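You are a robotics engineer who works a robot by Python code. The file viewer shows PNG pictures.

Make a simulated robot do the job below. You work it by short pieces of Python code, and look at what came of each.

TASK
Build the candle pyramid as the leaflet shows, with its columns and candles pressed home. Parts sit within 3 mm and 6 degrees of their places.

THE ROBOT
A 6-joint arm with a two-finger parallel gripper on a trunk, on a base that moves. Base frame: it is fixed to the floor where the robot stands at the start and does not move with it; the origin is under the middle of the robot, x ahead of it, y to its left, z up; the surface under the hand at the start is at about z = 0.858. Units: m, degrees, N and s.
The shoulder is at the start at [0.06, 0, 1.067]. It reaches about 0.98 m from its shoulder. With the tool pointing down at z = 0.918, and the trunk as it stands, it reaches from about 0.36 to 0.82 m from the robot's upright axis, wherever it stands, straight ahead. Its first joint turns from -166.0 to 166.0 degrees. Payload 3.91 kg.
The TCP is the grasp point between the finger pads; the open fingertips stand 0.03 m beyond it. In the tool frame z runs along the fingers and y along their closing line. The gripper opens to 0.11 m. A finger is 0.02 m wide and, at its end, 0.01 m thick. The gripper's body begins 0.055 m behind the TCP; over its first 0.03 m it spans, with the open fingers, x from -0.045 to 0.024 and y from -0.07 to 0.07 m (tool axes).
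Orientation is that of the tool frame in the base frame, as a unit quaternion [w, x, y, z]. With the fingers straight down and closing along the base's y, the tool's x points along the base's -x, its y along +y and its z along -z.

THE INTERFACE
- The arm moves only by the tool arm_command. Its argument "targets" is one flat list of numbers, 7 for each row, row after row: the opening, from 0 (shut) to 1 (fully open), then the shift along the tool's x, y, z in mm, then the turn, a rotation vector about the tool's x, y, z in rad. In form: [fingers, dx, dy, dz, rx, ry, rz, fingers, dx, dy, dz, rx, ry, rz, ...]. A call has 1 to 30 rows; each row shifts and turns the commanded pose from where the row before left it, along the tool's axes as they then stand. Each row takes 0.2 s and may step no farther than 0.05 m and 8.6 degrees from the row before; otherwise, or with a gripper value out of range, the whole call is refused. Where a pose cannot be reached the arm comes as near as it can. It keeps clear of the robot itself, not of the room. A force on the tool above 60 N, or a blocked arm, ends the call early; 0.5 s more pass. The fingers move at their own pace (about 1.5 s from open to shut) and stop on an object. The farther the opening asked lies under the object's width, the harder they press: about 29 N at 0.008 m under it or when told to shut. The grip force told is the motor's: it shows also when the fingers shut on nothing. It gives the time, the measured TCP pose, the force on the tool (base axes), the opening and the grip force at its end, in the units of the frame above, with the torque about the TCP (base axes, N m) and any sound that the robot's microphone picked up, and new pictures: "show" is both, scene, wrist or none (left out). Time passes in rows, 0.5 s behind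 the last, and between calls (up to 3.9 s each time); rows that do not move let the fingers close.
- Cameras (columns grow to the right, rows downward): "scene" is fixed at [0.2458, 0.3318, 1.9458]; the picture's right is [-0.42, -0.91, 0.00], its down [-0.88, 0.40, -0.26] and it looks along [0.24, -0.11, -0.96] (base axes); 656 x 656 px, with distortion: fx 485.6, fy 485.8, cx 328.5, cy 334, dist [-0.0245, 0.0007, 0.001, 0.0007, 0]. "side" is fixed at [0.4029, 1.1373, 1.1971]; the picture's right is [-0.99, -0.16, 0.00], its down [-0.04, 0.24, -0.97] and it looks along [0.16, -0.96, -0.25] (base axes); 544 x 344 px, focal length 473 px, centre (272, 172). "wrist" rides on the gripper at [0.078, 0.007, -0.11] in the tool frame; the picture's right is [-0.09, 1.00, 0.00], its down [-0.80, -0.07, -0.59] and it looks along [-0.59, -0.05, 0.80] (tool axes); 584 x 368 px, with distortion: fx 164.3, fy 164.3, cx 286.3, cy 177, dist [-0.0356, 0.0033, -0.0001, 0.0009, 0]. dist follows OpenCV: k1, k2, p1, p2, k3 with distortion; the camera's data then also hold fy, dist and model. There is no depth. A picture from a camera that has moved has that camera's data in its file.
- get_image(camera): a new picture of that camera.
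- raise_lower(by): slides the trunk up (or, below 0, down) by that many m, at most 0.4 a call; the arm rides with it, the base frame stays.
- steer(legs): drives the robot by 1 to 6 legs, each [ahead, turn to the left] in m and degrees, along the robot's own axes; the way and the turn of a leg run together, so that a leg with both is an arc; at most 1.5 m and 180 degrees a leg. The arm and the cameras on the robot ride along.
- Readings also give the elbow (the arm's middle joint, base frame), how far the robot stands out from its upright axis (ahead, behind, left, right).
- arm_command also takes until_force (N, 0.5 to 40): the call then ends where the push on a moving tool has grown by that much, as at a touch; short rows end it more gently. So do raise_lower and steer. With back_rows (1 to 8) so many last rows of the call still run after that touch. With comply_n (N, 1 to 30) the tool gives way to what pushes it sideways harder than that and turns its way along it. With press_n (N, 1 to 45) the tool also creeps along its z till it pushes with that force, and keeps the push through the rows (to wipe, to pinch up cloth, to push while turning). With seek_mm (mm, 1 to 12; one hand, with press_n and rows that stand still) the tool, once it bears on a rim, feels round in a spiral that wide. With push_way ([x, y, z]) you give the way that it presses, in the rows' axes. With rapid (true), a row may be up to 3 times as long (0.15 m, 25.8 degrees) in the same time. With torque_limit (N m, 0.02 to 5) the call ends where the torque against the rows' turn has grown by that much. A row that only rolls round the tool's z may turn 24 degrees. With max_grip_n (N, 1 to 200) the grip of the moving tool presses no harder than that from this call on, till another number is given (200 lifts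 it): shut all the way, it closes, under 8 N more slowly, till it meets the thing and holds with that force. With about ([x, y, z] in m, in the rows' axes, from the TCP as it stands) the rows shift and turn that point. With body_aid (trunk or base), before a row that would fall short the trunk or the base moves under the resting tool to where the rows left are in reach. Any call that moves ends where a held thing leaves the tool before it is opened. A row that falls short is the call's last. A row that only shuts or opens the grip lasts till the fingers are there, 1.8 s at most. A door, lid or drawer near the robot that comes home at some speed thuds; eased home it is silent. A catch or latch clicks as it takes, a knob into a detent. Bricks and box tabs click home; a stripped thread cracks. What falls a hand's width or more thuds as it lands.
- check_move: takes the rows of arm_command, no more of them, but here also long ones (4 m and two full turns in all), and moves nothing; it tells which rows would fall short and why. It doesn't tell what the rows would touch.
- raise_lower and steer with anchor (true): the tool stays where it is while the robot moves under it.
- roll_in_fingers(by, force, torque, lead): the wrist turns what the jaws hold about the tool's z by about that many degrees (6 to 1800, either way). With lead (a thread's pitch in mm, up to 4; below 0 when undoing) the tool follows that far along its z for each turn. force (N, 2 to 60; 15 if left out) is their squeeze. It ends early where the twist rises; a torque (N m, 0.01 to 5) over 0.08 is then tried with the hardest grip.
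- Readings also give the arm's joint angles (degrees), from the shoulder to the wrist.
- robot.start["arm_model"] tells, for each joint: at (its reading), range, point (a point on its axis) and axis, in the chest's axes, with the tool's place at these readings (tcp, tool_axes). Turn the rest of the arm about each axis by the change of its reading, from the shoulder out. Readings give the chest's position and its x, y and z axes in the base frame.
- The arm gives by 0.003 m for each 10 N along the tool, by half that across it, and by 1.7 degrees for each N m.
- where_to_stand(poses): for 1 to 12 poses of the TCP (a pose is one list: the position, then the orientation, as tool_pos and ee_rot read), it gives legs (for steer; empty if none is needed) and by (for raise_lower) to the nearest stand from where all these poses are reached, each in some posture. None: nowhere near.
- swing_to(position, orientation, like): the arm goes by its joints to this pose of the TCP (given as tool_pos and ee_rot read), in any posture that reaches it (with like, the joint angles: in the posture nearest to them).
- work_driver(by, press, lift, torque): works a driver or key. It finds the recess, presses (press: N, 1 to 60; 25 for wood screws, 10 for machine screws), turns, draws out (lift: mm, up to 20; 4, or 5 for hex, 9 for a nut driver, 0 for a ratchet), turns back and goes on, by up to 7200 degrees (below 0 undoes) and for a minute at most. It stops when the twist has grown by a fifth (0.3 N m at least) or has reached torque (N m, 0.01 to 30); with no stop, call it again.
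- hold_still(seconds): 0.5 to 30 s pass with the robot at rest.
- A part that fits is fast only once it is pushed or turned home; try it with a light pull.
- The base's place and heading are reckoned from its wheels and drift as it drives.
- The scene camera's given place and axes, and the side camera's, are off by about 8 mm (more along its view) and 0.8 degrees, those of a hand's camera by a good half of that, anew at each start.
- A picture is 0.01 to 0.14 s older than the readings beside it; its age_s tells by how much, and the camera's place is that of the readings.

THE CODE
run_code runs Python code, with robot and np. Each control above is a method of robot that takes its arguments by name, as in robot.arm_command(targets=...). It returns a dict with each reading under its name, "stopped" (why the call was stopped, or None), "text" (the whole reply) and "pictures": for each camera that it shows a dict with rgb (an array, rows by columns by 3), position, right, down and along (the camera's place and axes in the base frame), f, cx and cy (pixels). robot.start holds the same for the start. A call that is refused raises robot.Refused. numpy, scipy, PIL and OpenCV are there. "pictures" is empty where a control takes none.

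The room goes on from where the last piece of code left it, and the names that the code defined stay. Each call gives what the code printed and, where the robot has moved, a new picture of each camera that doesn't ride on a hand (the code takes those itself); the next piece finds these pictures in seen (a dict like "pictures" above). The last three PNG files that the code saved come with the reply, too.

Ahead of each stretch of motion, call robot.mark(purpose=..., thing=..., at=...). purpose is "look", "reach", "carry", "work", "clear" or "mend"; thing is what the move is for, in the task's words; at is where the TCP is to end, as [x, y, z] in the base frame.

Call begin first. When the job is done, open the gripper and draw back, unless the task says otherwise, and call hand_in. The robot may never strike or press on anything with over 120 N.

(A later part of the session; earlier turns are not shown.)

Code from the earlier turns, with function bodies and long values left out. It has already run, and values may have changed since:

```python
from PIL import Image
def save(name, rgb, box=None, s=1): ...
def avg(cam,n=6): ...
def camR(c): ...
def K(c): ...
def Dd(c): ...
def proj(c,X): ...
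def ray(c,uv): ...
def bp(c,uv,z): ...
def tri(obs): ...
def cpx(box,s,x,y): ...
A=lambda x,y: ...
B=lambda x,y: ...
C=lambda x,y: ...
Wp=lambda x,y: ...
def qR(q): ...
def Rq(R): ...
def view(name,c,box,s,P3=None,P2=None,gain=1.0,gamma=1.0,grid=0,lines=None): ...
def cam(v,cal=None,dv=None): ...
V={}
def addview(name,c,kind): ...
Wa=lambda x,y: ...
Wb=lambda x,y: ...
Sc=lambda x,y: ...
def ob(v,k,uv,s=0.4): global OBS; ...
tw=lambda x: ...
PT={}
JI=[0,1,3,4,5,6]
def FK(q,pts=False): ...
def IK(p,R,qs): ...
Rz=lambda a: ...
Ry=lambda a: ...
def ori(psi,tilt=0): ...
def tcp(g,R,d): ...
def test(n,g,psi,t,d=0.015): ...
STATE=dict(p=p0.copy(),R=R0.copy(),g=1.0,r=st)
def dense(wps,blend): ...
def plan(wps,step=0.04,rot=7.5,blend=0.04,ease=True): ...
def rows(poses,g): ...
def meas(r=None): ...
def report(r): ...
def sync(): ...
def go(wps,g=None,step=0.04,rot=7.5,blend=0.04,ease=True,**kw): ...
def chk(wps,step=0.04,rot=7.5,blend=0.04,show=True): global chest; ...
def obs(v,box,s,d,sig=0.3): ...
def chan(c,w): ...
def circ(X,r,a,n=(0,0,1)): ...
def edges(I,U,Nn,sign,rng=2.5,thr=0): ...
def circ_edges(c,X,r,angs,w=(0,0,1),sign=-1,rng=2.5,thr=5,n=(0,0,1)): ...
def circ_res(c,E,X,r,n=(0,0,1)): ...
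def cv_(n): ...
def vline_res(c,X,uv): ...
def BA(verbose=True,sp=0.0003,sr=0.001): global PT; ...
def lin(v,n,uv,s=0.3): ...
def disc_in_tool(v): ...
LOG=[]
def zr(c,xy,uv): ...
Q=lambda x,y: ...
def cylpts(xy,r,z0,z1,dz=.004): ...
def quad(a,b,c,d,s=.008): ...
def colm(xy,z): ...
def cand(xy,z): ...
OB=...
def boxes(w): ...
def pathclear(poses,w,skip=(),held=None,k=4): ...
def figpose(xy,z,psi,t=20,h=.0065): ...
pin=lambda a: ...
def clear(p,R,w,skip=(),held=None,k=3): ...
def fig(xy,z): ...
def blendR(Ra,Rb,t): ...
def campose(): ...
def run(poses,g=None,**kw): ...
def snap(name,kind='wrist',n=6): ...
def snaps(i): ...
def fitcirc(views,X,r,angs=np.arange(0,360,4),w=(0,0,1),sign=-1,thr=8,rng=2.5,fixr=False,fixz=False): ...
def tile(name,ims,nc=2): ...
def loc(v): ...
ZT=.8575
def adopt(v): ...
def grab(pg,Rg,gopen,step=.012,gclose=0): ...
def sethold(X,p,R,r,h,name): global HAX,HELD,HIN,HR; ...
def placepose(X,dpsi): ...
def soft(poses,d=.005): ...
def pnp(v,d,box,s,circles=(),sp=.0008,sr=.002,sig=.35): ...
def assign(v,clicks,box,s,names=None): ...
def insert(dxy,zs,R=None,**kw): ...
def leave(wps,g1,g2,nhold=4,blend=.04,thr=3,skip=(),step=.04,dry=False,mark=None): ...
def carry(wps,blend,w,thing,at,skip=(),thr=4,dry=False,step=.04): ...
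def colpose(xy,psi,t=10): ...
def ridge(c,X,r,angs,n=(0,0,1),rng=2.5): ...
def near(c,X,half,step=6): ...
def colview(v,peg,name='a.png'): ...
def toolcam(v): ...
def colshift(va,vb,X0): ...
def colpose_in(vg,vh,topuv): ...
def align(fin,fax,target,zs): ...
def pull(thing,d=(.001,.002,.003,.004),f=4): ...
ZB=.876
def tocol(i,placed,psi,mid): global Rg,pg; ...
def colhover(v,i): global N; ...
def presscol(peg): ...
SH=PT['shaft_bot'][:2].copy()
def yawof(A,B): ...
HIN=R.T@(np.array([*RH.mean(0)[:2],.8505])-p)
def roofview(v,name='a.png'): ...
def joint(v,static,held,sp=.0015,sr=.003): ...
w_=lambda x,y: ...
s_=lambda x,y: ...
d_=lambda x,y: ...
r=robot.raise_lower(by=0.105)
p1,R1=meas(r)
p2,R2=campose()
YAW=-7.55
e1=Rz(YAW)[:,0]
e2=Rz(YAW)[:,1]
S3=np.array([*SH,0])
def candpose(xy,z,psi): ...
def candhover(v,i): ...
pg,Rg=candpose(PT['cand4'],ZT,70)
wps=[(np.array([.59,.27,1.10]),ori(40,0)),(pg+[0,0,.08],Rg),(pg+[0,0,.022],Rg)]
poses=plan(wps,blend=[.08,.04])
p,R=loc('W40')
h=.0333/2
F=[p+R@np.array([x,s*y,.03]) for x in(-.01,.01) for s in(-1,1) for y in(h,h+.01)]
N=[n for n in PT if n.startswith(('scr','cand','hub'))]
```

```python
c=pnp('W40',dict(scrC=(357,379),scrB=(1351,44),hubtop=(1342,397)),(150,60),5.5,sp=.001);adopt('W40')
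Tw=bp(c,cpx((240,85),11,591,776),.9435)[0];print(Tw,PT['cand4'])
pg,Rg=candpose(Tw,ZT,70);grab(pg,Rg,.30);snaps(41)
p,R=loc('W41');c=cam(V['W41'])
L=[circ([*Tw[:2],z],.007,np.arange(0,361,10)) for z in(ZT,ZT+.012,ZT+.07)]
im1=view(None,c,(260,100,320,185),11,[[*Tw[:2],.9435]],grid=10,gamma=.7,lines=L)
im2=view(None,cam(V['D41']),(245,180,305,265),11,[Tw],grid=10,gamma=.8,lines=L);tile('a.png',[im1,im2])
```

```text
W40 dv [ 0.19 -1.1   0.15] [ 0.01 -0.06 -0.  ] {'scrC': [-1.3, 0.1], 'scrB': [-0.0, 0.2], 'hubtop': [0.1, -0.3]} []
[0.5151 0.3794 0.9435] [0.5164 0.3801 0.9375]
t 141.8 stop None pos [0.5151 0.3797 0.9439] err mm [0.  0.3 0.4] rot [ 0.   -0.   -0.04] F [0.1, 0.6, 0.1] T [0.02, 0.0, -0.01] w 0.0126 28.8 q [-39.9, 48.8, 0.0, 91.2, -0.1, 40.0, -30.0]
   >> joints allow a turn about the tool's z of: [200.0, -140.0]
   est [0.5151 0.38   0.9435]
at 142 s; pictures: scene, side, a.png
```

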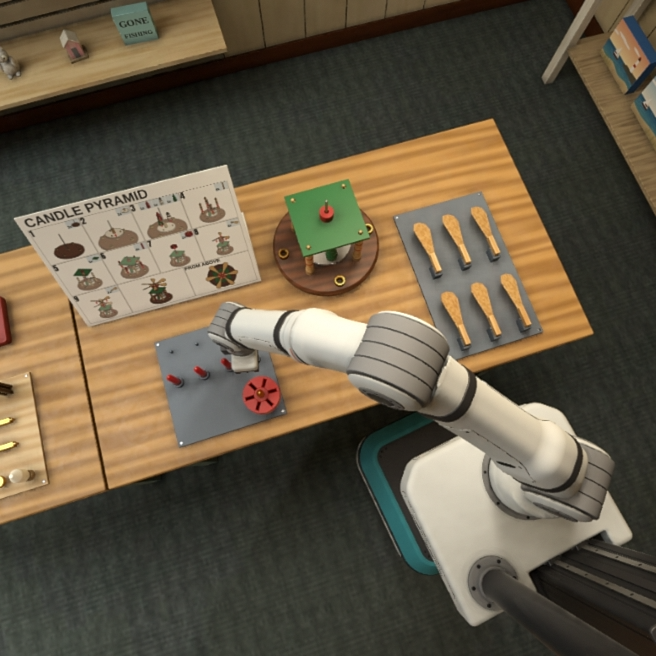

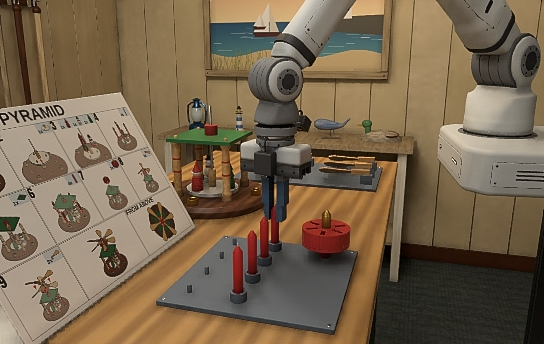

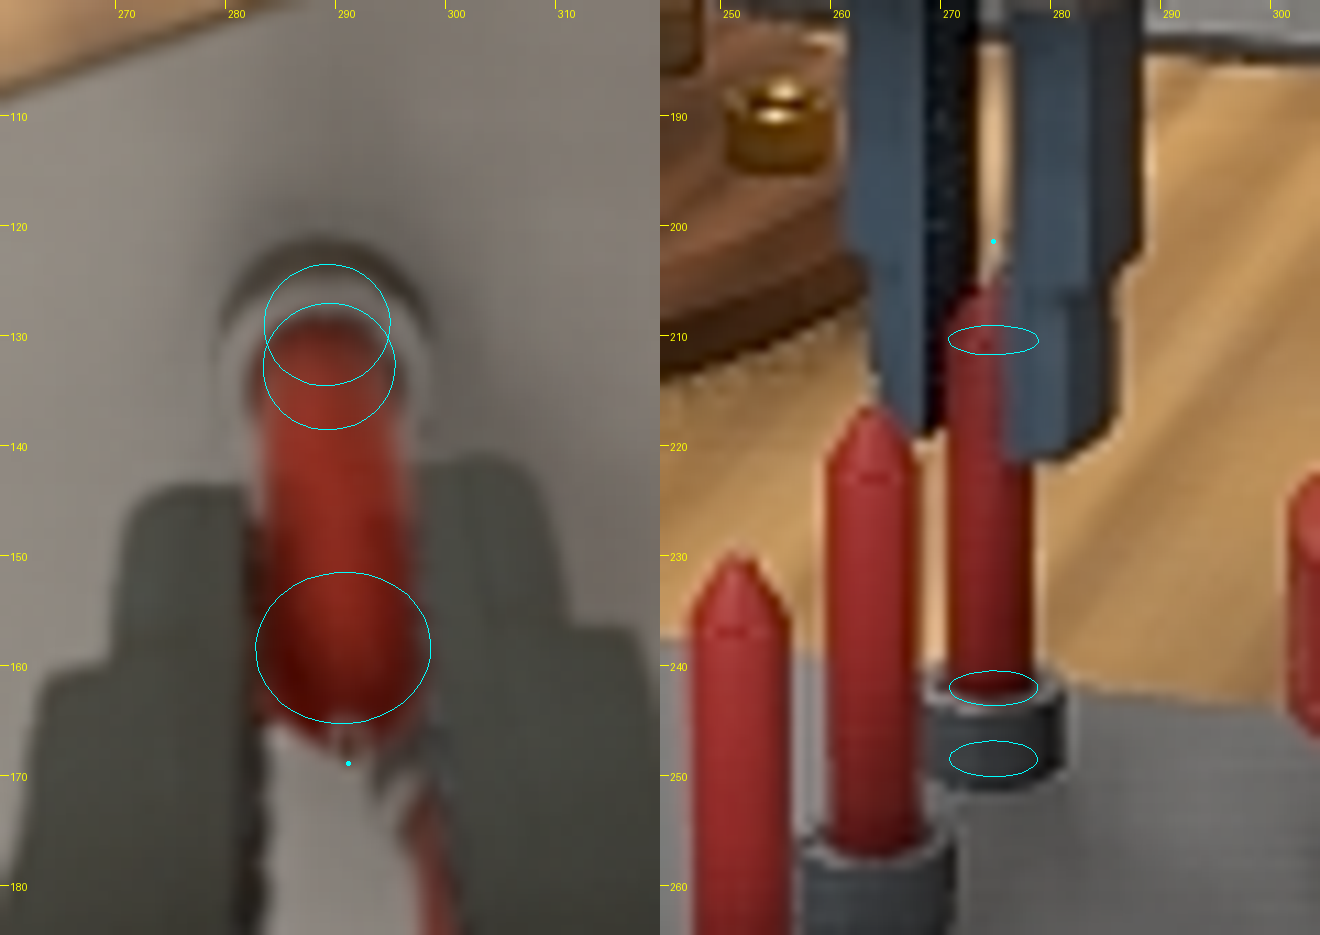

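```python
sethold([*Tw[:2],ZT],p,R,.007,.086,'cand4')
ph,Rh=placepose([*PT['cupback'][:2],.905],100)
zc=1.02
wps=[(np.array([p[0],p[1],zc]),R),(np.array([.565,.03,zc]),Rz(45)@R),(np.array([.70,-.04,zc]),Rz(70)@R),(np.array([.803,-.005,zc]),Rz(90)@R),(ph+[0.002,0,.025],Rh),(ph,Rh)]
def cupview(v,cup):
    p,R=loc(v);X=p+R@HIN;c=cv_(v)
    L=[circ(X,.0065,np.arange(0,361,10)),circ(PT[cup],.012,np.arange(0,361,10))]
    im1=view(None,c,(260,95,320,185),11,None,grid=10,gamma=.7,lines=L)
    im2=view(None,c,(180,0,400,210),4.5,[PT[n] for n in PT if n.startswith(('cup','bs','scr'))],grid=20,gamma=.7)
    T=Image.new('RGB',(im1.width+im2.width,im1.height));T.paste(im1,(0,0));T.paste(im2,(im1.width,0));T.save('a.png')
if carry(wps,[.04,.07,.06,.05,.02],.0126,'candle',ph-[0,0,.029]):
    snaps(42);cupview('W42','cupback')
```

```text
in hand [ 0.0005 -0.0001  0.086 ]
22 [(0.0, 'hold4', 'held', 0), (16.0, 'cupback', 'held', 21), (19.2, 'roof', 'fing-', 12), (29.6, 'cpegBR', 'tip+', 19), (30.7, 'cpegFR', 'fing-', 12), (32.5, 'hub', 'tip+', 0)]
ik 0.0 [ -40.   32.   36.   -0.   39. -162.] [  3.  70. 109.   0.  74. -30.] max step [ 5.  6. 13.  0.  6. 10.]
NOT RUN
at 142 s; pictures: none, as the robot has not moved
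```

```python
if carry(wps,[.04,.07,.06,.05,.02],.0126,'candle',ph-[0,0,.029],skip=['hold4']):
    snaps(42);cupview('W42','cupback')
```

```text
22 [(16.0, 'cupback', 'held', 21), (19.2, 'roof', 'fing-', 12), (29.6, 'cpegBR', 'tip+', 19), (30.7, 'cpegFR', 'fing-', 12), (32.5, 'hub', 'tip+', 0), (36.9, 'cpegBL', 'body', 21)]
ik 0.0 [ -40.   32.   36.   -0.   39. -162.] [  3.  70. 109.   0.  74. -30.] max step [ 5.  6. 13.  0.  6. 10.]
t 146.7 stop None pos [0.807  0.0984 0.9918] err mm [-0.1 -1.3  0.8] rot [-0.1   0.26  0.01] F [-0.3, 0.1, 1.1] T [-0.02, 0.01, -0.01] w 0.0125 29.1 q [-7.6, 70.6, 0.0, 36.8, -0.1, 72.9, -162.4]
   >> joints allow a turn about the tool's z of: [330.0, -10.0]
   est [0.8068 0.0995 0.9912]
at 147 s; pictures: scene, side, a.png
```

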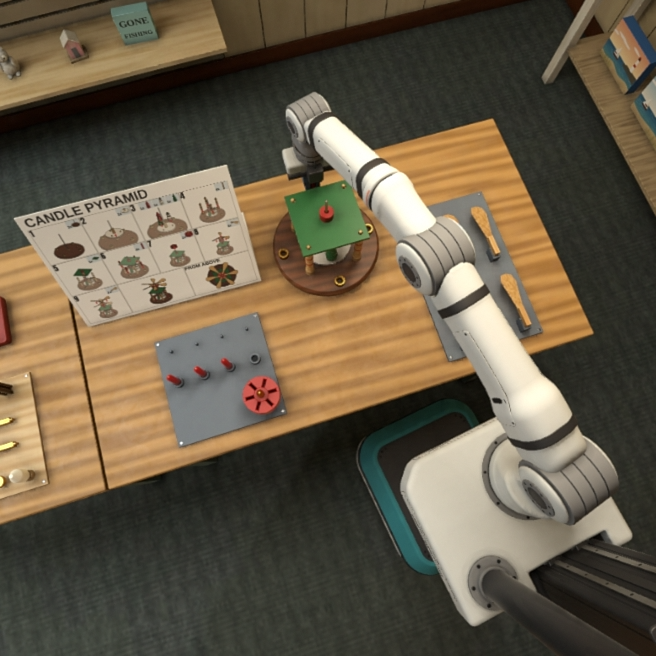

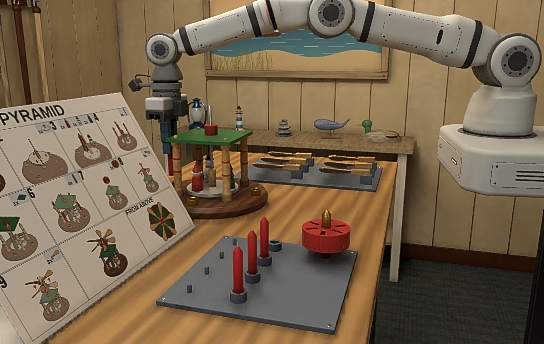

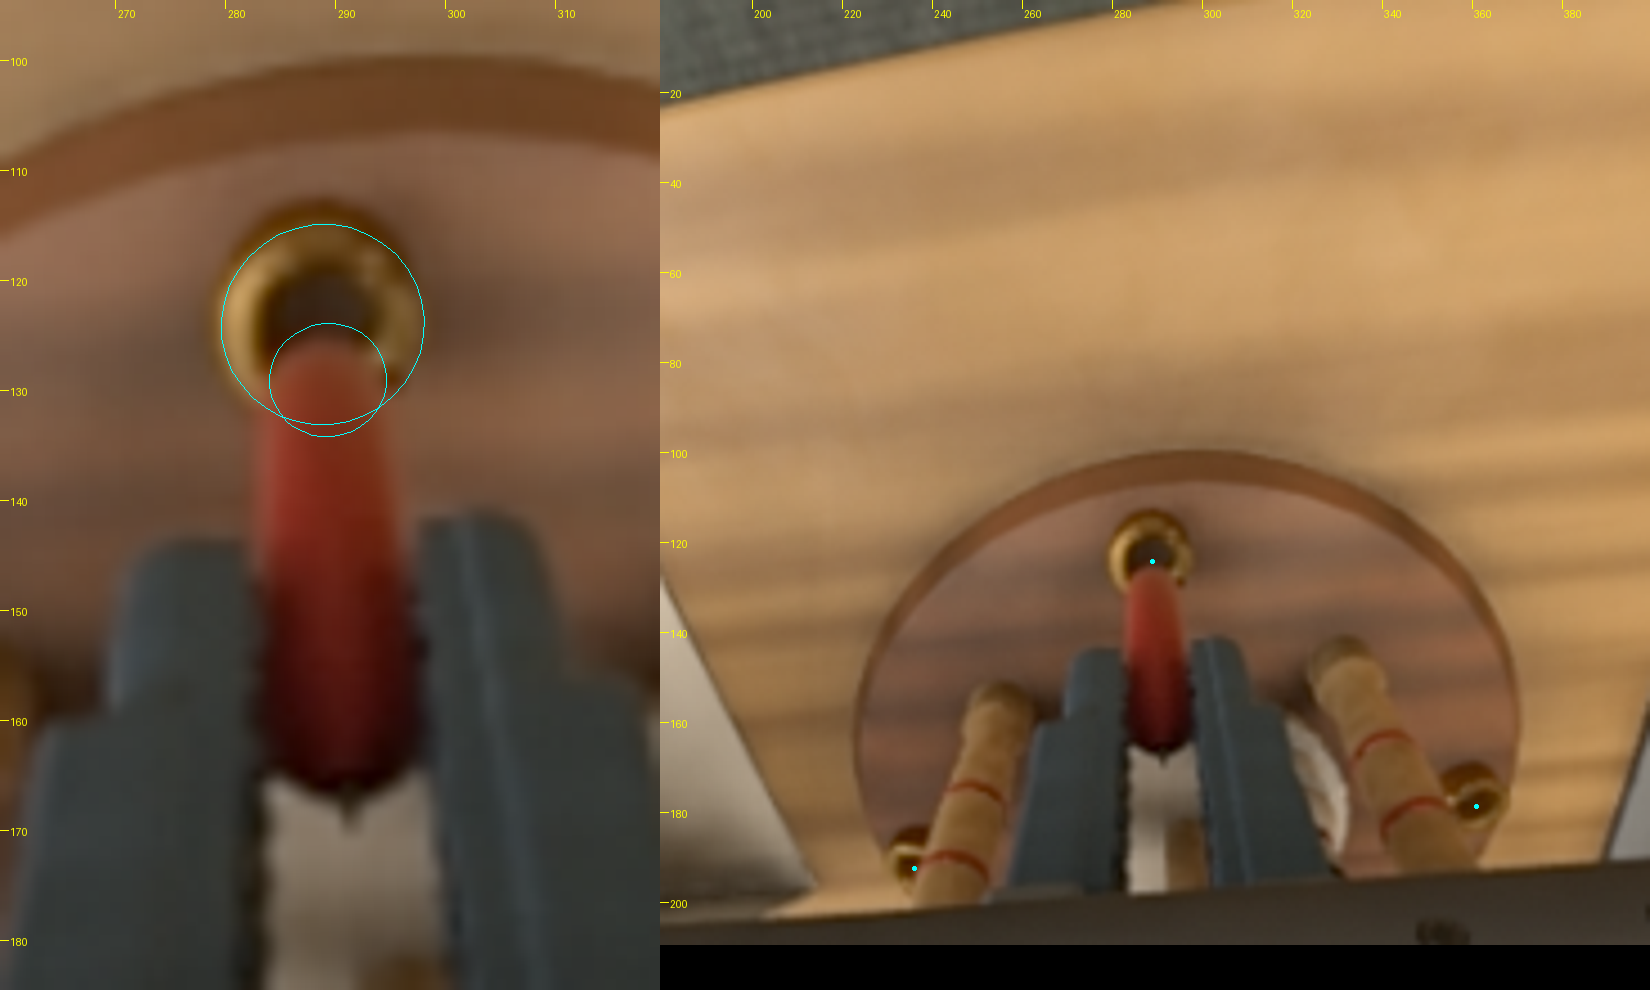

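```python
def cupfit(v,cup):
    p,R=loc(v);X=p+R@HIN;c=cv_(v)
    Xi,ri,e=fitcirc([c],PT[cup]-[0,0,.002],.0073,near(c,PT[cup],115),w=(1,1,0),sign=1,thr=4,fixz=True,rng=2)
    Xo,ro,e2=fitcirc([c],PT[cup],.0122,np.r_[near(c,PT[cup],125)[:10],near(c,PT[cup],125)[-10:]],w=(1,1,-1),sign=-1,thr=4,fixz=True,rng=2)
    Xb,rb,e3=fitcirc([c],X,.0065,near(c,X,50),w=(1,-1,0),sign=-1,thr=2,fixz=True,fixr=True,rng=2.5)
    print('cup',PT[cup],'inner',Xi,round(ri,4),e,'outer',Xo,round(ro,4),e2);print('candle',X,'seen',Xb,e3)
    return Xi,Xo,X,Xb
Xi,Xo,X,Xb=cupfit('W42','cupback')
I=np.asarray(V['W42']['rgb']);print(np.round(I[114:132,288:291].mean(1)).astype(int).T)
```

```text
cup [0.8076 0.0996 0.8889] inner [0.8073 0.1004 0.8869] 0.0076 [(39, 0.2)] outer [0.8074 0.1001 0.8889] 0.0118 [(20, 0.08)]
candle [0.8072 0.0994 0.9052] seen [0.8054 0.1004 0.9052] [(17, 0.02)]
[[56 70 76 71 55 39 34 31 30 30 34 49 73 87 89 89 89 89]
 [25 39 45 40 28 18 18 17 17 16 16 21 33 36 32 29 27 26]
 [ 1 10 14 11  4  0  6  8  9  8  6 10 18 19 15 12 12 11]]
at 147 s; pictures: none, as the robot has not moved
```

```python
import inspect
robot.mark(purpose='work',thing='candle',at=[0.8081,0.0995,0.962])
r=insert([.0013,0],[.005,.010,.014,.017,.020,.023,.026,.029,.032,.035],until_force=10,comply_n=3)
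print(r['text'])
```

```text
t 149.0 stop None pos [0.808  0.0997 0.9603] err mm [-0.1  0.2  4.1] rot [-0.06  0.07  0.02] F [-1.8, 0.3, 10.4] T [-0.07, -0.02, 0.02] w 0.0125 29.3 q [-7.6, 73.4, 0.0, 35.6, -0.2, 71.1, -162.4]
   >> joints allow a turn about the tool's z of: [330.0, -10.0] | heard: snap
   est [0.8084 0.0996 0.9607]
   went down 30.6 mm, xy [1.6 0.1]
time_s: 149.0
tool_pos: [0.808, 0.0997, 0.9603]
ee_rot: [0.001, 0.996, -0.087, -0.001]
wrist_force: [-1.8, 0.3, 10.4]
ft_torque: [-0.07, -0.02, 0.02]
grip_width: 0.0125
gripper_force: 29.3
joint angles: [-7.6, 73.4, 0.0, 35.6, -0.2, 71.1, -162.4]
elbow: [0.4523, 0.0506, 1.2521]
joints allow a turn about the tool's z of: [330.0, -10.0]
trunk travel left (down, up): [-0.597, 0.013]
robot x, y, heading: [0.0025, 0.0007, -0.2]
stands out: [0.911, 0.26, 0.263, 0.263]
chest position: [0.0002, 0.0001, 1.1731]
chest axes: [[1.0, 0.0, 0.0007], [0.0, 1.0, 0.0001], [-0.0007, -0.0001, 1.0]]
heard: snap
at 149 s; pictures: scene, side
```

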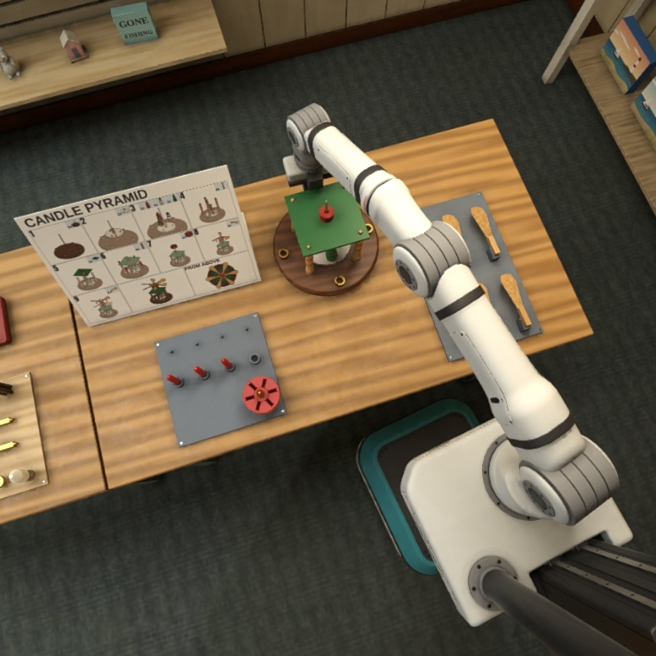

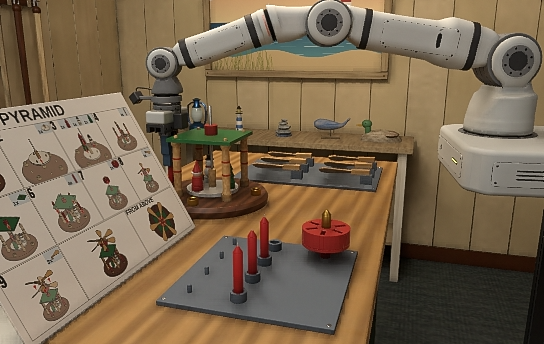

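```python
r=pull('candle',d=(.001,.002,.003,.004,.005,.006),f=5)
print(r['text'])
print(HIN, HAX)
```

```text
t 150.4 stop None pos [0.8081 0.0997 0.9603] err mm [-0.3  0.1 -6.4] rot [0.04 0.06 0.02] F [-3.4, 0.5, 1.4] T [0.0, -0.05, -0.06] w 0.0125 29.0 q [-7.6, 73.4, 0.0, 35.7, -0.1, 71.2, -162.4]
   >> joints allow a turn about the tool's z of: [330.0, -10.0]
   est [0.8085 0.0996 0.9607]
   rose 0.0 mm
time_s: 150.4
tool_pos: [0.8081, 0.0997, 0.9603]
ee_rot: [0.001, 0.996, -0.087, -0.001]
wrist_force: [-3.4, 0.5, 1.4]
ft_torque: [0.0, -0.05, -0.06]
grip_width: 0.0125
gripper_force: 29.0
joint angles: [-7.6, 73.4, 0.0, 35.7, -0.1, 71.2, -162.4]
elbow: [0.4523, 0.0506, 1.2521]
joints allow a turn about the tool's z of: [330.0, -10.0]
trunk travel left (down, up): [-0.597, 0.013]
robot x, y, heading: [0.0025, 0.0007, -0.2]
stands out: [0.911, 0.26, 0.263, 0.263]
chest position: [0.0006, 0.0003, 1.1728]
chest axes: [[1.0, 0.0, 0.0003], [0.0, 1.0, -0.0001], [-0.0003, 0.0001, 1.0]]
[0.0005 0.     0.086 ] [ 0.0003 -0.0002 -1.    ]
at 150 s; pictures: scene, side
```

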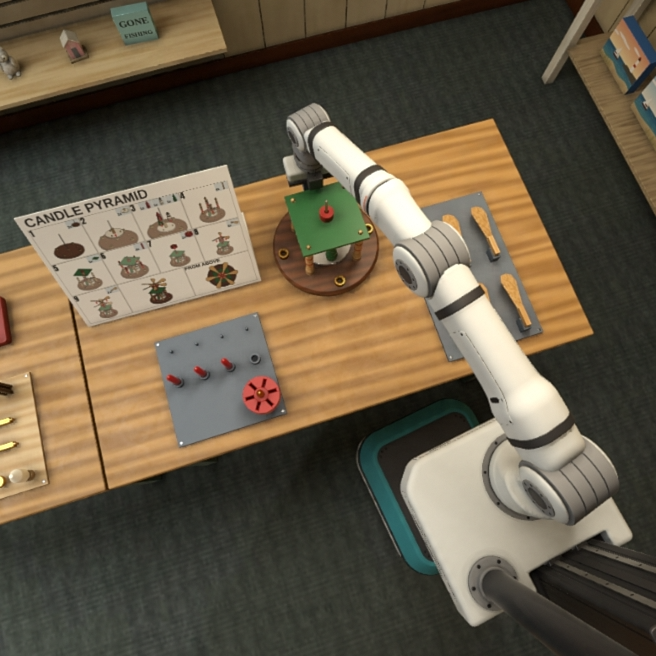

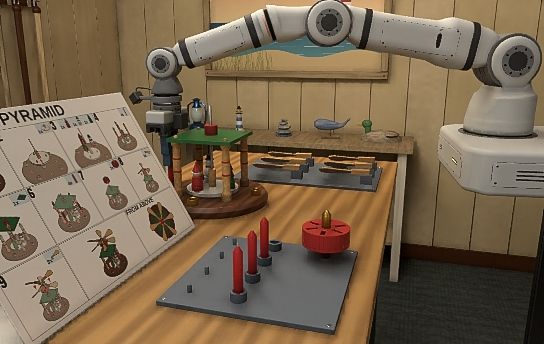

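```python
r=pull('candle',d=(.001,.002,.003,.004),f=4)
print(r['wrist_force'],r['stopped'])
```

```text
t 151.5 stop stopped in row 3: the force on the tool changed by as much as was asked; the commanded pose now lies on the row's line, as far along as the tool got pos [0.8081 0.0997 0.9603] err mm [-0.4  0.1 -4.4] rot [0.04 0.02 0.02] F [-2.4, -0.8, 0.1] T [0.0, -0.01, 0.0] w 0.0125 29.0 q [-7.6, 73.2, 0.0, 35.9, -0.2, 71.0, -162.4]
   >> joints allow a turn about the tool's z of: [330.0, -10.0] | stopped in row 3: the force on the tool changed by as much as was asked; the commanded pose now lies on the row's line, as far along as the tool got
   est [0.8085 0.0997 0.9607]
   rose 0.0 mm
[-2.4, -0.8, 0.1] stopped in row 3: the force on the tool changed by as much as was asked; the commanded pose now lies on the row's line, as far along as the tool got
at 152 s; pictures: scene, side
```

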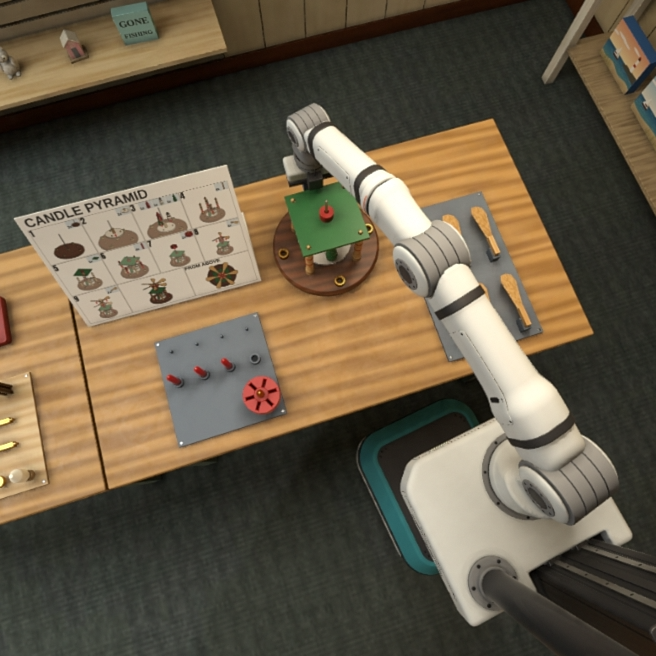

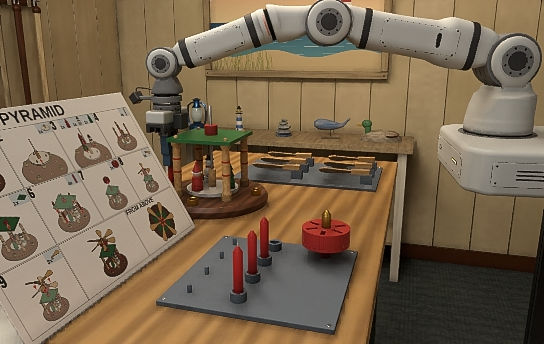

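```python
OB['cand_back']=cand(PT['cupback'][:2],ZB)
p0,R0=STATE['p'].copy(),STATE['R'].copy()
for v in ['W39','W40','W41']: print(v,V[v]['p'],np.degrees(np.arctan2(-V[v]['R'][1,0],-V[v]['R'][0,0])))
xy=PT['cand3'][:2]+[-.0013,-.0007]
pg,Rg=candpose(xy,ZT,82)
wps=[(p0+[0,0,.105],R0),(np.array([.745,.185,1.11]),ori(150,0)),(np.array([.60,.34,1.11]),ori(100,0)),(pg+[0,0,.11],Rg),(pg+[0,0,.045],Rg)]
poses,G=leave(wps,.26,.30,blend=.04,skip=['cand_back'],dry=True)
print(pathclear(poses,G*.11,k=8))
```

```text
W39 [0.7032 0.1127 1.145 ] -8.133456528616803
W40 [0.517  0.3797 0.9662] 69.98970629231039
W41 [0.5151 0.38   0.9435] 70.00477124789205
20 [(10.1, 'roof', 'body', 0), (16.6, 'cpegBR', 'body', 0), (18.6, 'cand3', 'tip-', 19), (19.9, 'cpegBL', 'body', 0), (41.7, 'cupback', 'tip-', 0)]
ik 0.0 [ -43.   41.   34.   -0.   50. -162.] [ -8.  73.  80.   0.  78. -39.] max step [ 3.  5.  7.  0.  3. 10.]
NOT RUN
[(7.2, 'cand_back', 'tip+', 0), (10.1, 'roof', 'body', 0), (16.6, 'cpegBR', 'body', 0), (18.6, 'cand3', 'tip-', 19), (19.9, 'cpegBL', 'body', 0), (41.7, 'cupback', 'tip-', 0), (44.5, 'shaft', 'tip+', 6), (52.5, 'cand2', 'tip-', 19)]
at 152 s; pictures: none, as the robot has not moved
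```

```python
wps=[(p0+[0,0,.105],R0),(np.array([.745,.185,1.11]),ori(150,0)),(np.array([.60,.34,1.11]),ori(100,0)),(pg+[0,0,.11],Rg),(pg+[0,0,.023],Rg)]
robot.mark(purpose='clear',thing='candle',at=[float(x) for x in p0+[0,0,.105]])
poses,G=leave(wps,.26,.30,blend=.04,skip=['cand_back'],mark=dict(purpose='reach',thing='candle',at=[float(x) for x in pg]))
snaps(43);candhover('W43',3)
```

```text
20 [(8.9, 'cand3', 'tip-', 19), (10.1, 'roof', 'body', 0), (16.6, 'cpegBR', 'body', 0), (19.9, 'cpegBL', 'body', 0), (41.7, 'cupback', 'tip-', 0)]
ik 0.0 [ -43.   41.   35.   -0.   48. -162.] [ -8.  73.  80.   0.  79. -39.] max step [ 3.  5.  7.  0.  4. 10.]
t 156.5 stop None pos [0.521  0.4369 0.969 ] err mm [-1.9 -1.8  2.5] rot [ 0.23 -0.26  0.3 ] F [0.1, 0.0, 0.6] T [0.0, -0.01, 0.0] w 0.0334 0.0 q [-43.4, 51.2, 0.0, 81.1, -0.1, 47.5, -38.8]
   >> joints allow a turn about the tool's z of: [210.0, -130.0]
   est [0.5224 0.4382 0.9673]
at 156 s; pictures: scene, side, a.png
```

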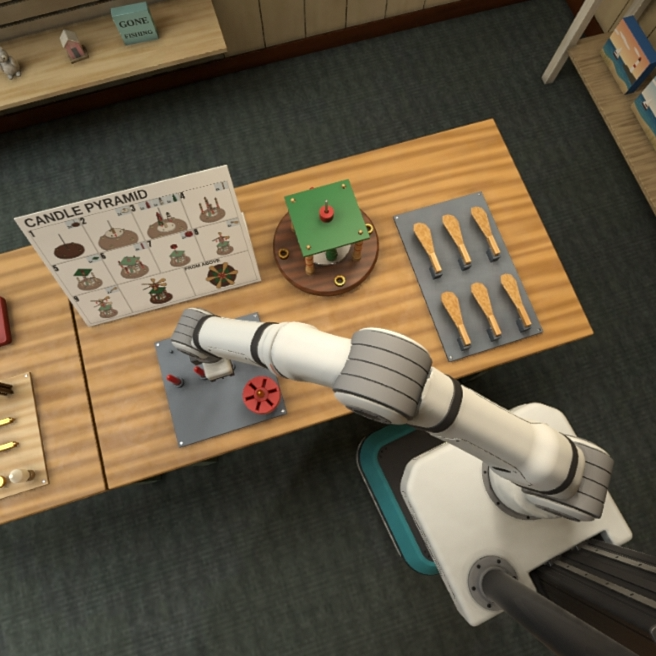

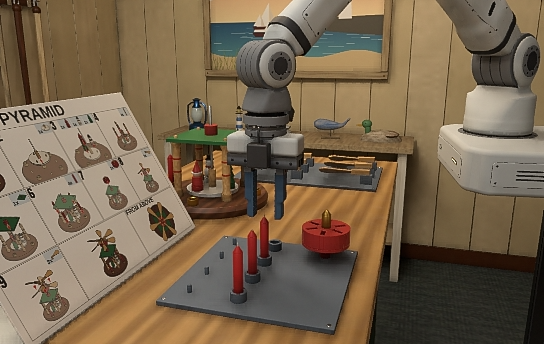

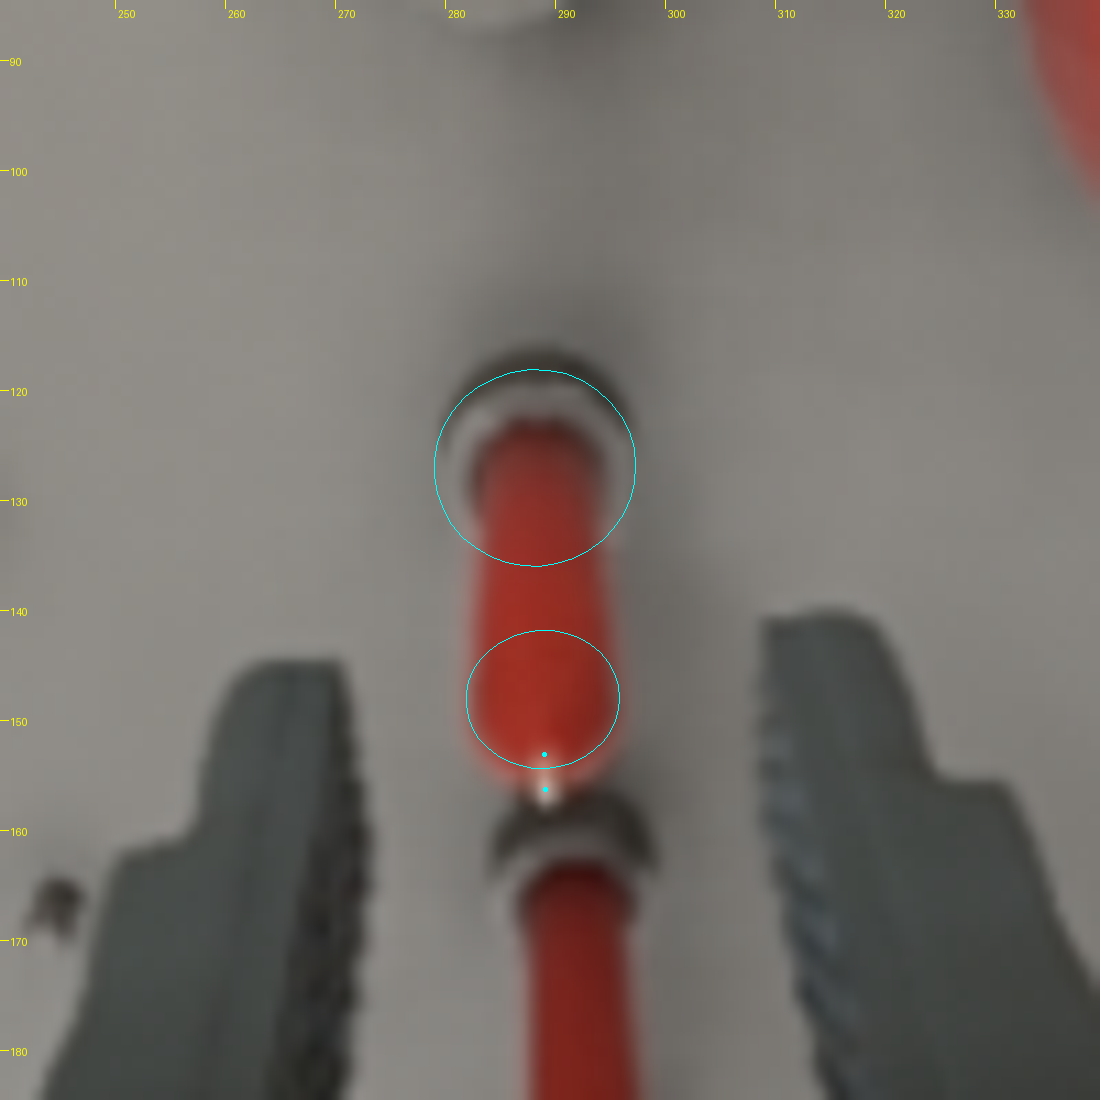

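```python
c=cam(V['W43']);w=bp(c,cpx((240,85,340,185),11,546,794),.9435);print(w,V['W43']['p'],STATE['p'])
adopt('W43')
pg,Rg=candpose(w[:2],ZT,82)
r=grab(pg,Rg,.30)
snaps(44)
p,R=STATE['p'],STATE['R']
c=cam(V['W44']);print(V['W44']['p'])
L=[circ([*w[:2],ZT+.012],.0118,np.arange(0,361,10)),circ([*w[:2],ZT+.070],.007,np.arange(0,361,10))]
view('a.png',c,(240,85,340,185),9,[[*w[:2],.9375],[*w[:2],.9435]],grid=10,gamma=.7,lines=L)
```

```text
[[0.5242 0.4398 0.9435]] [0.5224 0.4382 0.9673] [0.5224 0.4382 0.9673]
Traceback (most recent call last):
  File "code89", line 3, in <module>
    pg,Rg=candpose(w[:2],ZT,82)
          ~~~~~~~~^^^^^^^^^^^^^
  File "code76", line 10, in candpose
    def candpose(xy,z,psi): return np.array([xy[0],xy[1],z+.056+.03]),ori(psi,0)
                                                   ~~^^^
IndexError: index 1 is out of bounds for axis 0 with size 1
at 156 s; pictures: none, as the robot has not moved
```

```python
w=w[0]
pg,Rg=candpose(w[:2],ZT,82)
r=grab(pg,Rg,.30)
snaps(44)
c=cam(V['W44']);print(V['W44']['p'])
L=[circ([*w[:2],ZT+.012],.0118,np.arange(0,361,10)),circ([*w[:2],ZT+.070],.007,np.arange(0,361,10))]
view('a.png',c,(240,85,340,185),9,[[*w[:2],.9375],[*w[:2],.9435]],grid=10,gamma=.7,lines=L)
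```

```text
t 158.4 stop None pos [0.5241 0.4385 0.9437] err mm [-0.1 -1.3  0.2] rot [ 0.15 -0.17 -0.28] F [-0.5, -0.1, 0.5] T [0.03, 0.0, 0.01] w 0.0125 28.8 q [-43.4, 53.8, 0.0, 80.0, 0.0, 46.1, -38.5]
   >> joints allow a turn about the tool's z of: [210.0, -130.0]
   est [0.5242 0.4401 0.9439]
[0.5242 0.4401 0.9439]
at 158 s; pictures: scene, side, a.png
```

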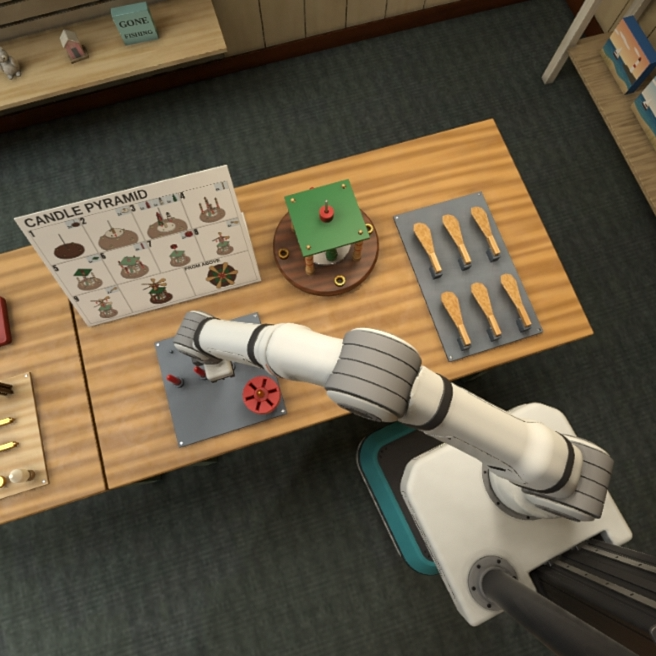

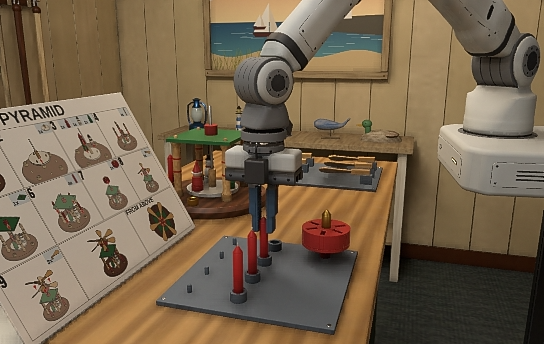

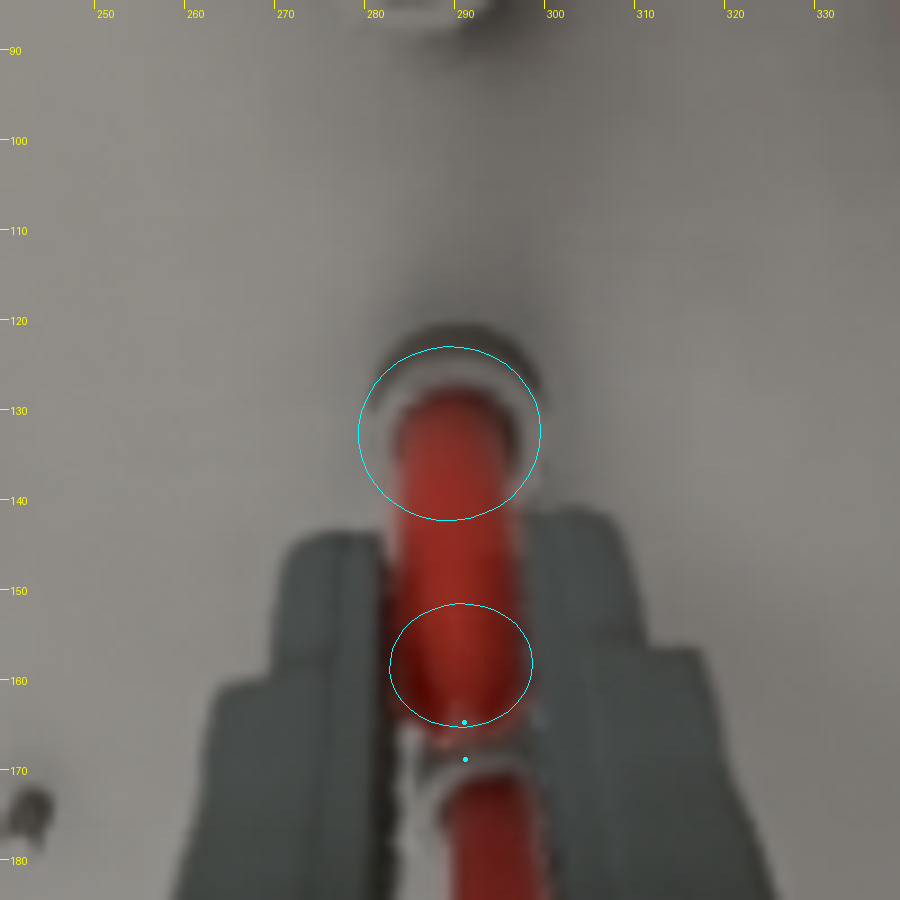

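```python
p,R=STATE['p'].copy(),STATE['R'].copy()
sethold([*w[:2],ZT],p,R,.0065,.08,'cand3')
pp,Rp=placepose([*PT['cupright'][:2],.903],0)
wps=[(p+[0,0,.10],R),(np.array([.575,.30,1.125]),Rp),(np.array([.665,.07,1.13]),Rp),(np.array([pp[0],pp[1]-.002,1.115]),Rp),(pp,Rp)]
ok=carry(wps,.04,.0125,'candle',pp-[0,0,.027],skip=['hold3'])
if ok:
    snaps(45);cupview('W45','cupright');res=cupfit('W45','cupright')
```

```text
in hand [ 0.0003 -0.      0.0864]
20 [(14.0, 'cupright', 'held', 19), (21.1, 'roof', 'fing+', 19), (30.3, 'cpegFR', 'held', 14), (31.7, 'cpegFL', 'held', 11), (34.9, 'cpegBR', 'body', 19), (38.6, 'shaft', 'tip-', 13)]
ik 0.0 [-43.  33.  79.   0.  47. -81.] [ -1.  53.  87.   0.  62. -38.] max step [4. 3. 2. 0. 4. 4.]
t 163.0 stop None pos [0.6892 0.0082 0.9898] err mm [ 0.3 -0.5  0.4] rot [ 0.14  0.19 -0.13] F [-0.4, 0.1, -0.2] T [0.05, -0.01, -0.03] w 0.0125 29.1 q [-0.7, 48.7, 0.0, 82.3, 0.2, 49.0, -81.4]
   >> joints allow a turn about the tool's z of: [250.0, -90.0]
   est [0.6892 0.0086 0.9893]
cup [0.6889 0.0084 0.8889] inner [0.6888 0.0099 0.8869] 0.0076 [(33, 0.16)] outer [0.6878 0.0087 0.8889] 0.0102 [(20, 0.13)]
candle [0.6892 0.0084 0.9029] seen [0.6894 0.0096 0.9029] [(17, 0.0)]
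at 163 s; pictures: scene, side, a.png
```

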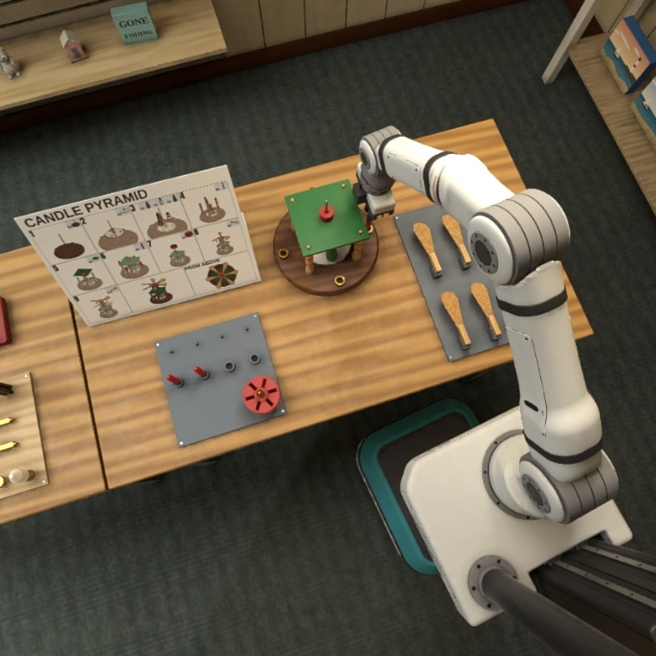

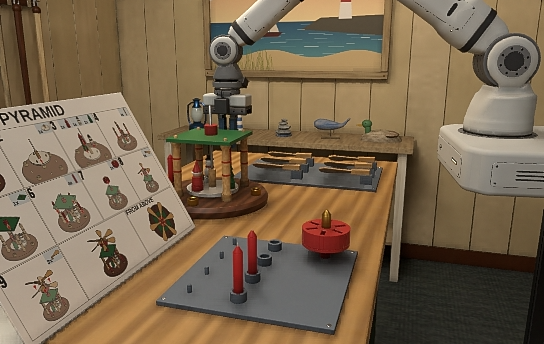

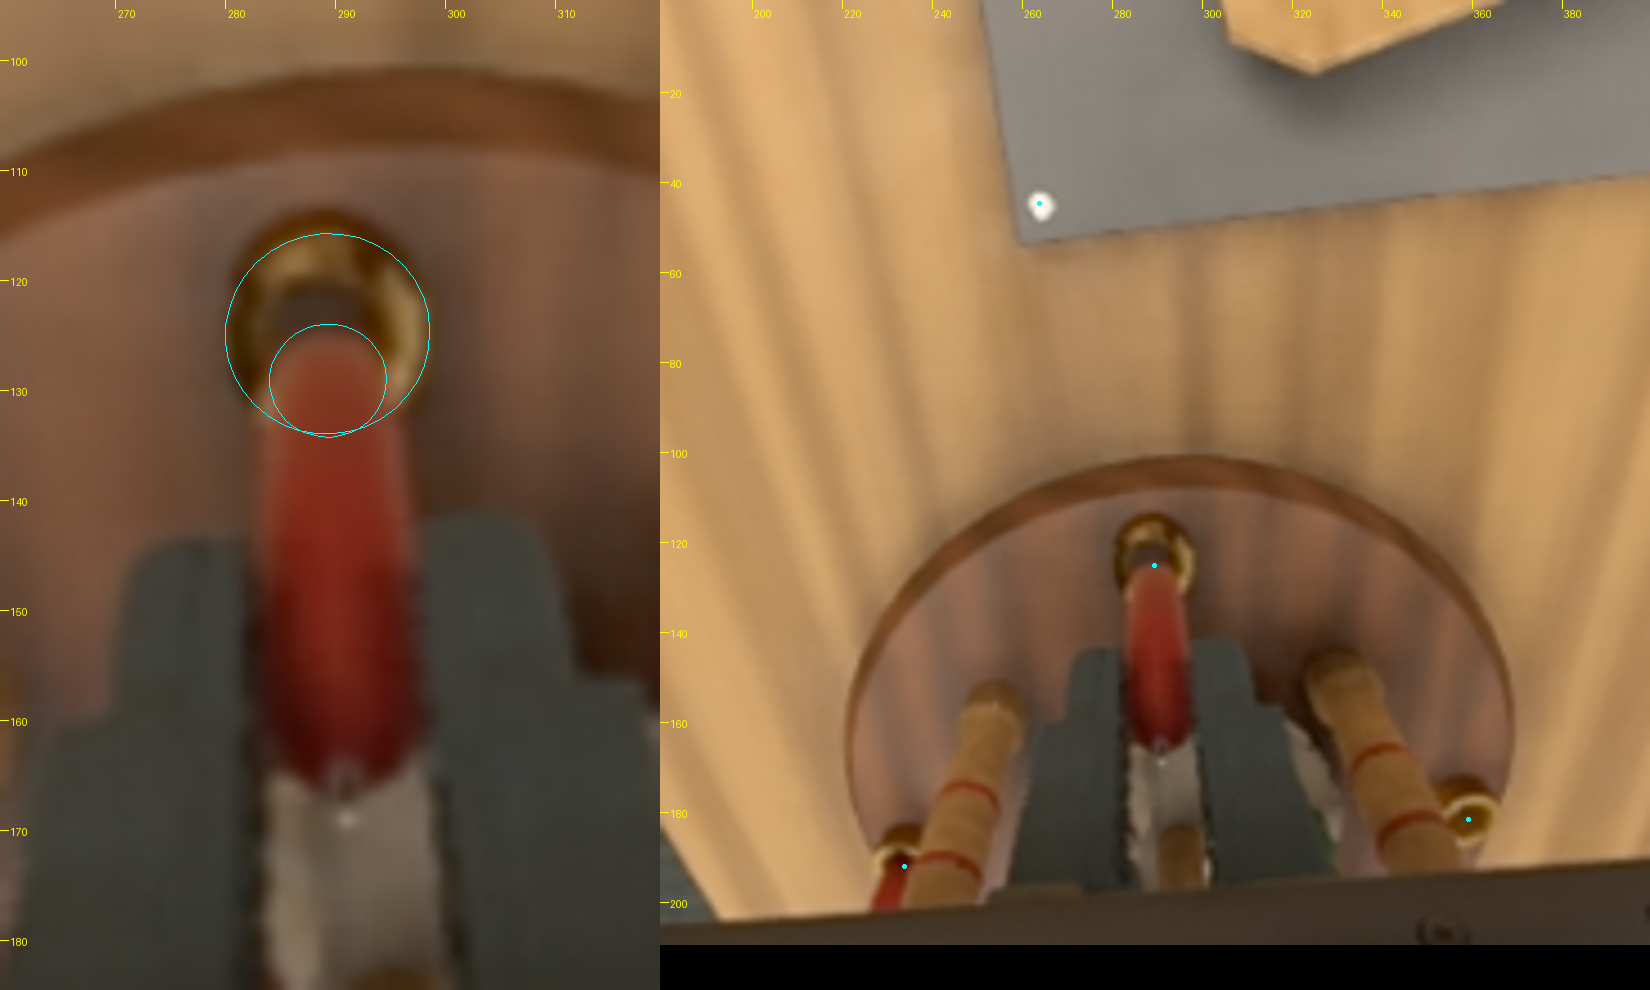

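```python
def presscandle(dxy):
    p=STATE['p'];d0=p[2]-(ZB+HIN[2])
    robot.mark(purpose='work',thing='candle',at=[float(p[0]+dxy[0]),float(p[1]+dxy[1]),float(ZB+HIN[2])])
    zs=[.005,.010]+list(np.linspace(.014,d0+.006,8))
    r=insert(dxy,zs,until_force=10,comply_n=3)
    print('bottom z',STATE['p'][2]-HIN[2])
    if 'snap' in r['text']:
        r2=pull('candle',d=np.arange(1,9)*.0015,f=4)
        return r,r2
    return r,None
r,r2=presscandle([-.0004,.0001])
```

```text
t 165.3 stop stopped in row 10: the force on the tool changed by as much as was asked; the commanded pose now lies on the row's line, as far along as the tool got pos [0.6888 0.0074 0.9628] err mm [-0.  -1.3  6.4] rot [ 0.01  0.06 -0.11] F [-0.2, -1.0, -2.4] T [-0.03, 0.01, -0.01] w 0.0125 28.7 q [-0.6, 51.0, 0.0, 82.5, 0.2, 46.5, -81.4]
   >> joints allow a turn about the tool's z of: [250.0, -90.0] | heard: snap | stopped in row 10: the force on the tool changed by as much as was asked; the commanded pose now lies on the row's line, as far along as the tool got
   est [0.6886 0.0078 0.9628]
   went down 26.5 mm, xy [-0.6 -0.8]
bottom z 0.8763790368869059
t 166.5 stop stopped in row 3: the force on the tool changed by as much as was asked; the commanded pose now lies on the row's line, as far along as the tool got pos [0.6889 0.0075 0.9628] err mm [  0.3  -0.3 -12. ] rot [-0.02 -0.03 -0.05] F [0.0, -0.2, -0.4] T [-0.06, 0.02, -0.04] w 0.0125 29.6 q [-0.6, 51.0, 0.0, 82.5, 0.1, 46.5, -81.3]
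   >> joints allow a turn about the tool's z of: [250.0, -90.0] | stopped in row 3: the force on the tool changed by as much as was asked; the commanded pose now lies on the row's line, as far along as the tool got
   est [0.6887 0.0079 0.9628]
   rose 0.0 mm
at 166 s; pictures: scene, side
```

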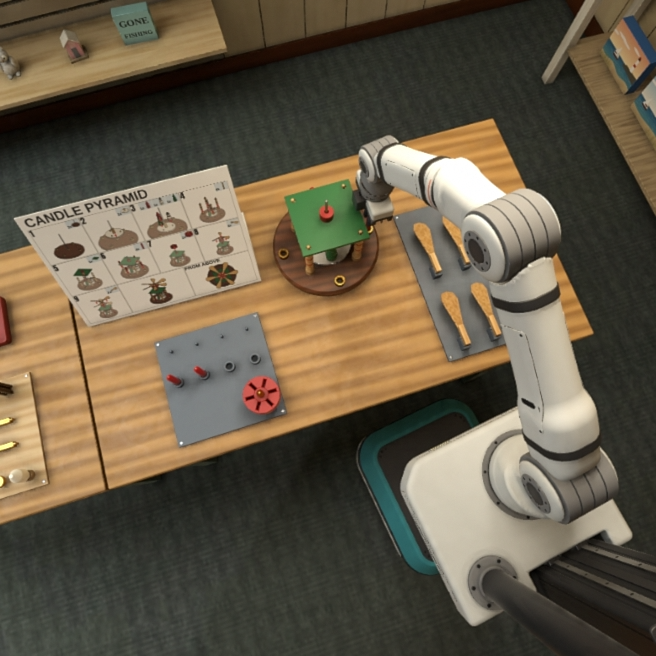

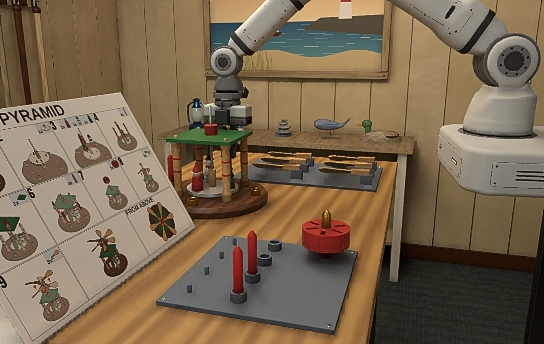

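```python
OB['cand_right']=cand(PT['cupright'][:2],ZB)
p0,R0=STATE['p'].copy(),STATE['R'].copy()
xy=PT['cand2'][:2]+[0,.0003]
pg,Rg=candpose(xy,ZT,15)
wps=[(p0+[0,0,.125],R0),(np.array([.62,.10,1.09]),ori(65,0)),(np.array([.55,.40,1.06]),ori(25,0)),(pg+[0,0,.09],Rg),(pg+[0,0,.023],Rg)]
robot.mark(purpose='clear',thing='candle',at=[float(x) for x in p0+[0,0,.125]])
poses,G=leave(wps,.26,.30,blend=.04,skip=['cand_right'],mark=dict(purpose='reach',thing='candle',at=[float(x) for x in pg]))
snaps(46);candhover('W46',2)
```

```text
20 [(9.7, 'cand2', 'tip-', 19), (13.0, 'roof', 'body', 0), (18.8, 'cpegFR', 'body', 0), (19.9, 'cpegBR', 'body', 0), (24.3, 'cand1', 'tip+', 19)]
ik 0.0 [-47.  33.  66.  -0.  47. -81.] [-1. 58. 94.  0. 60. 32.] max step [4. 4. 6. 0. 4. 9.]
t 171.2 stop None pos [0.5317 0.5005 0.9664] err mm [-0.1  1.  -0.1] rot [ 0.23  0.03 -0.07] F [-0.4, 0.7, 0.2] T [-0.01, 0.03, -0.01] w 0.0327 0.2 q [-46.7, 58.3, 0.0, 66.3, 0.2, 55.2, 31.5]
   >> joints allow a turn about the tool's z of: [140.0, -200.0]
   est [0.5318 0.5002 0.9662]
at 171 s; pictures: scene, side, a.png
```

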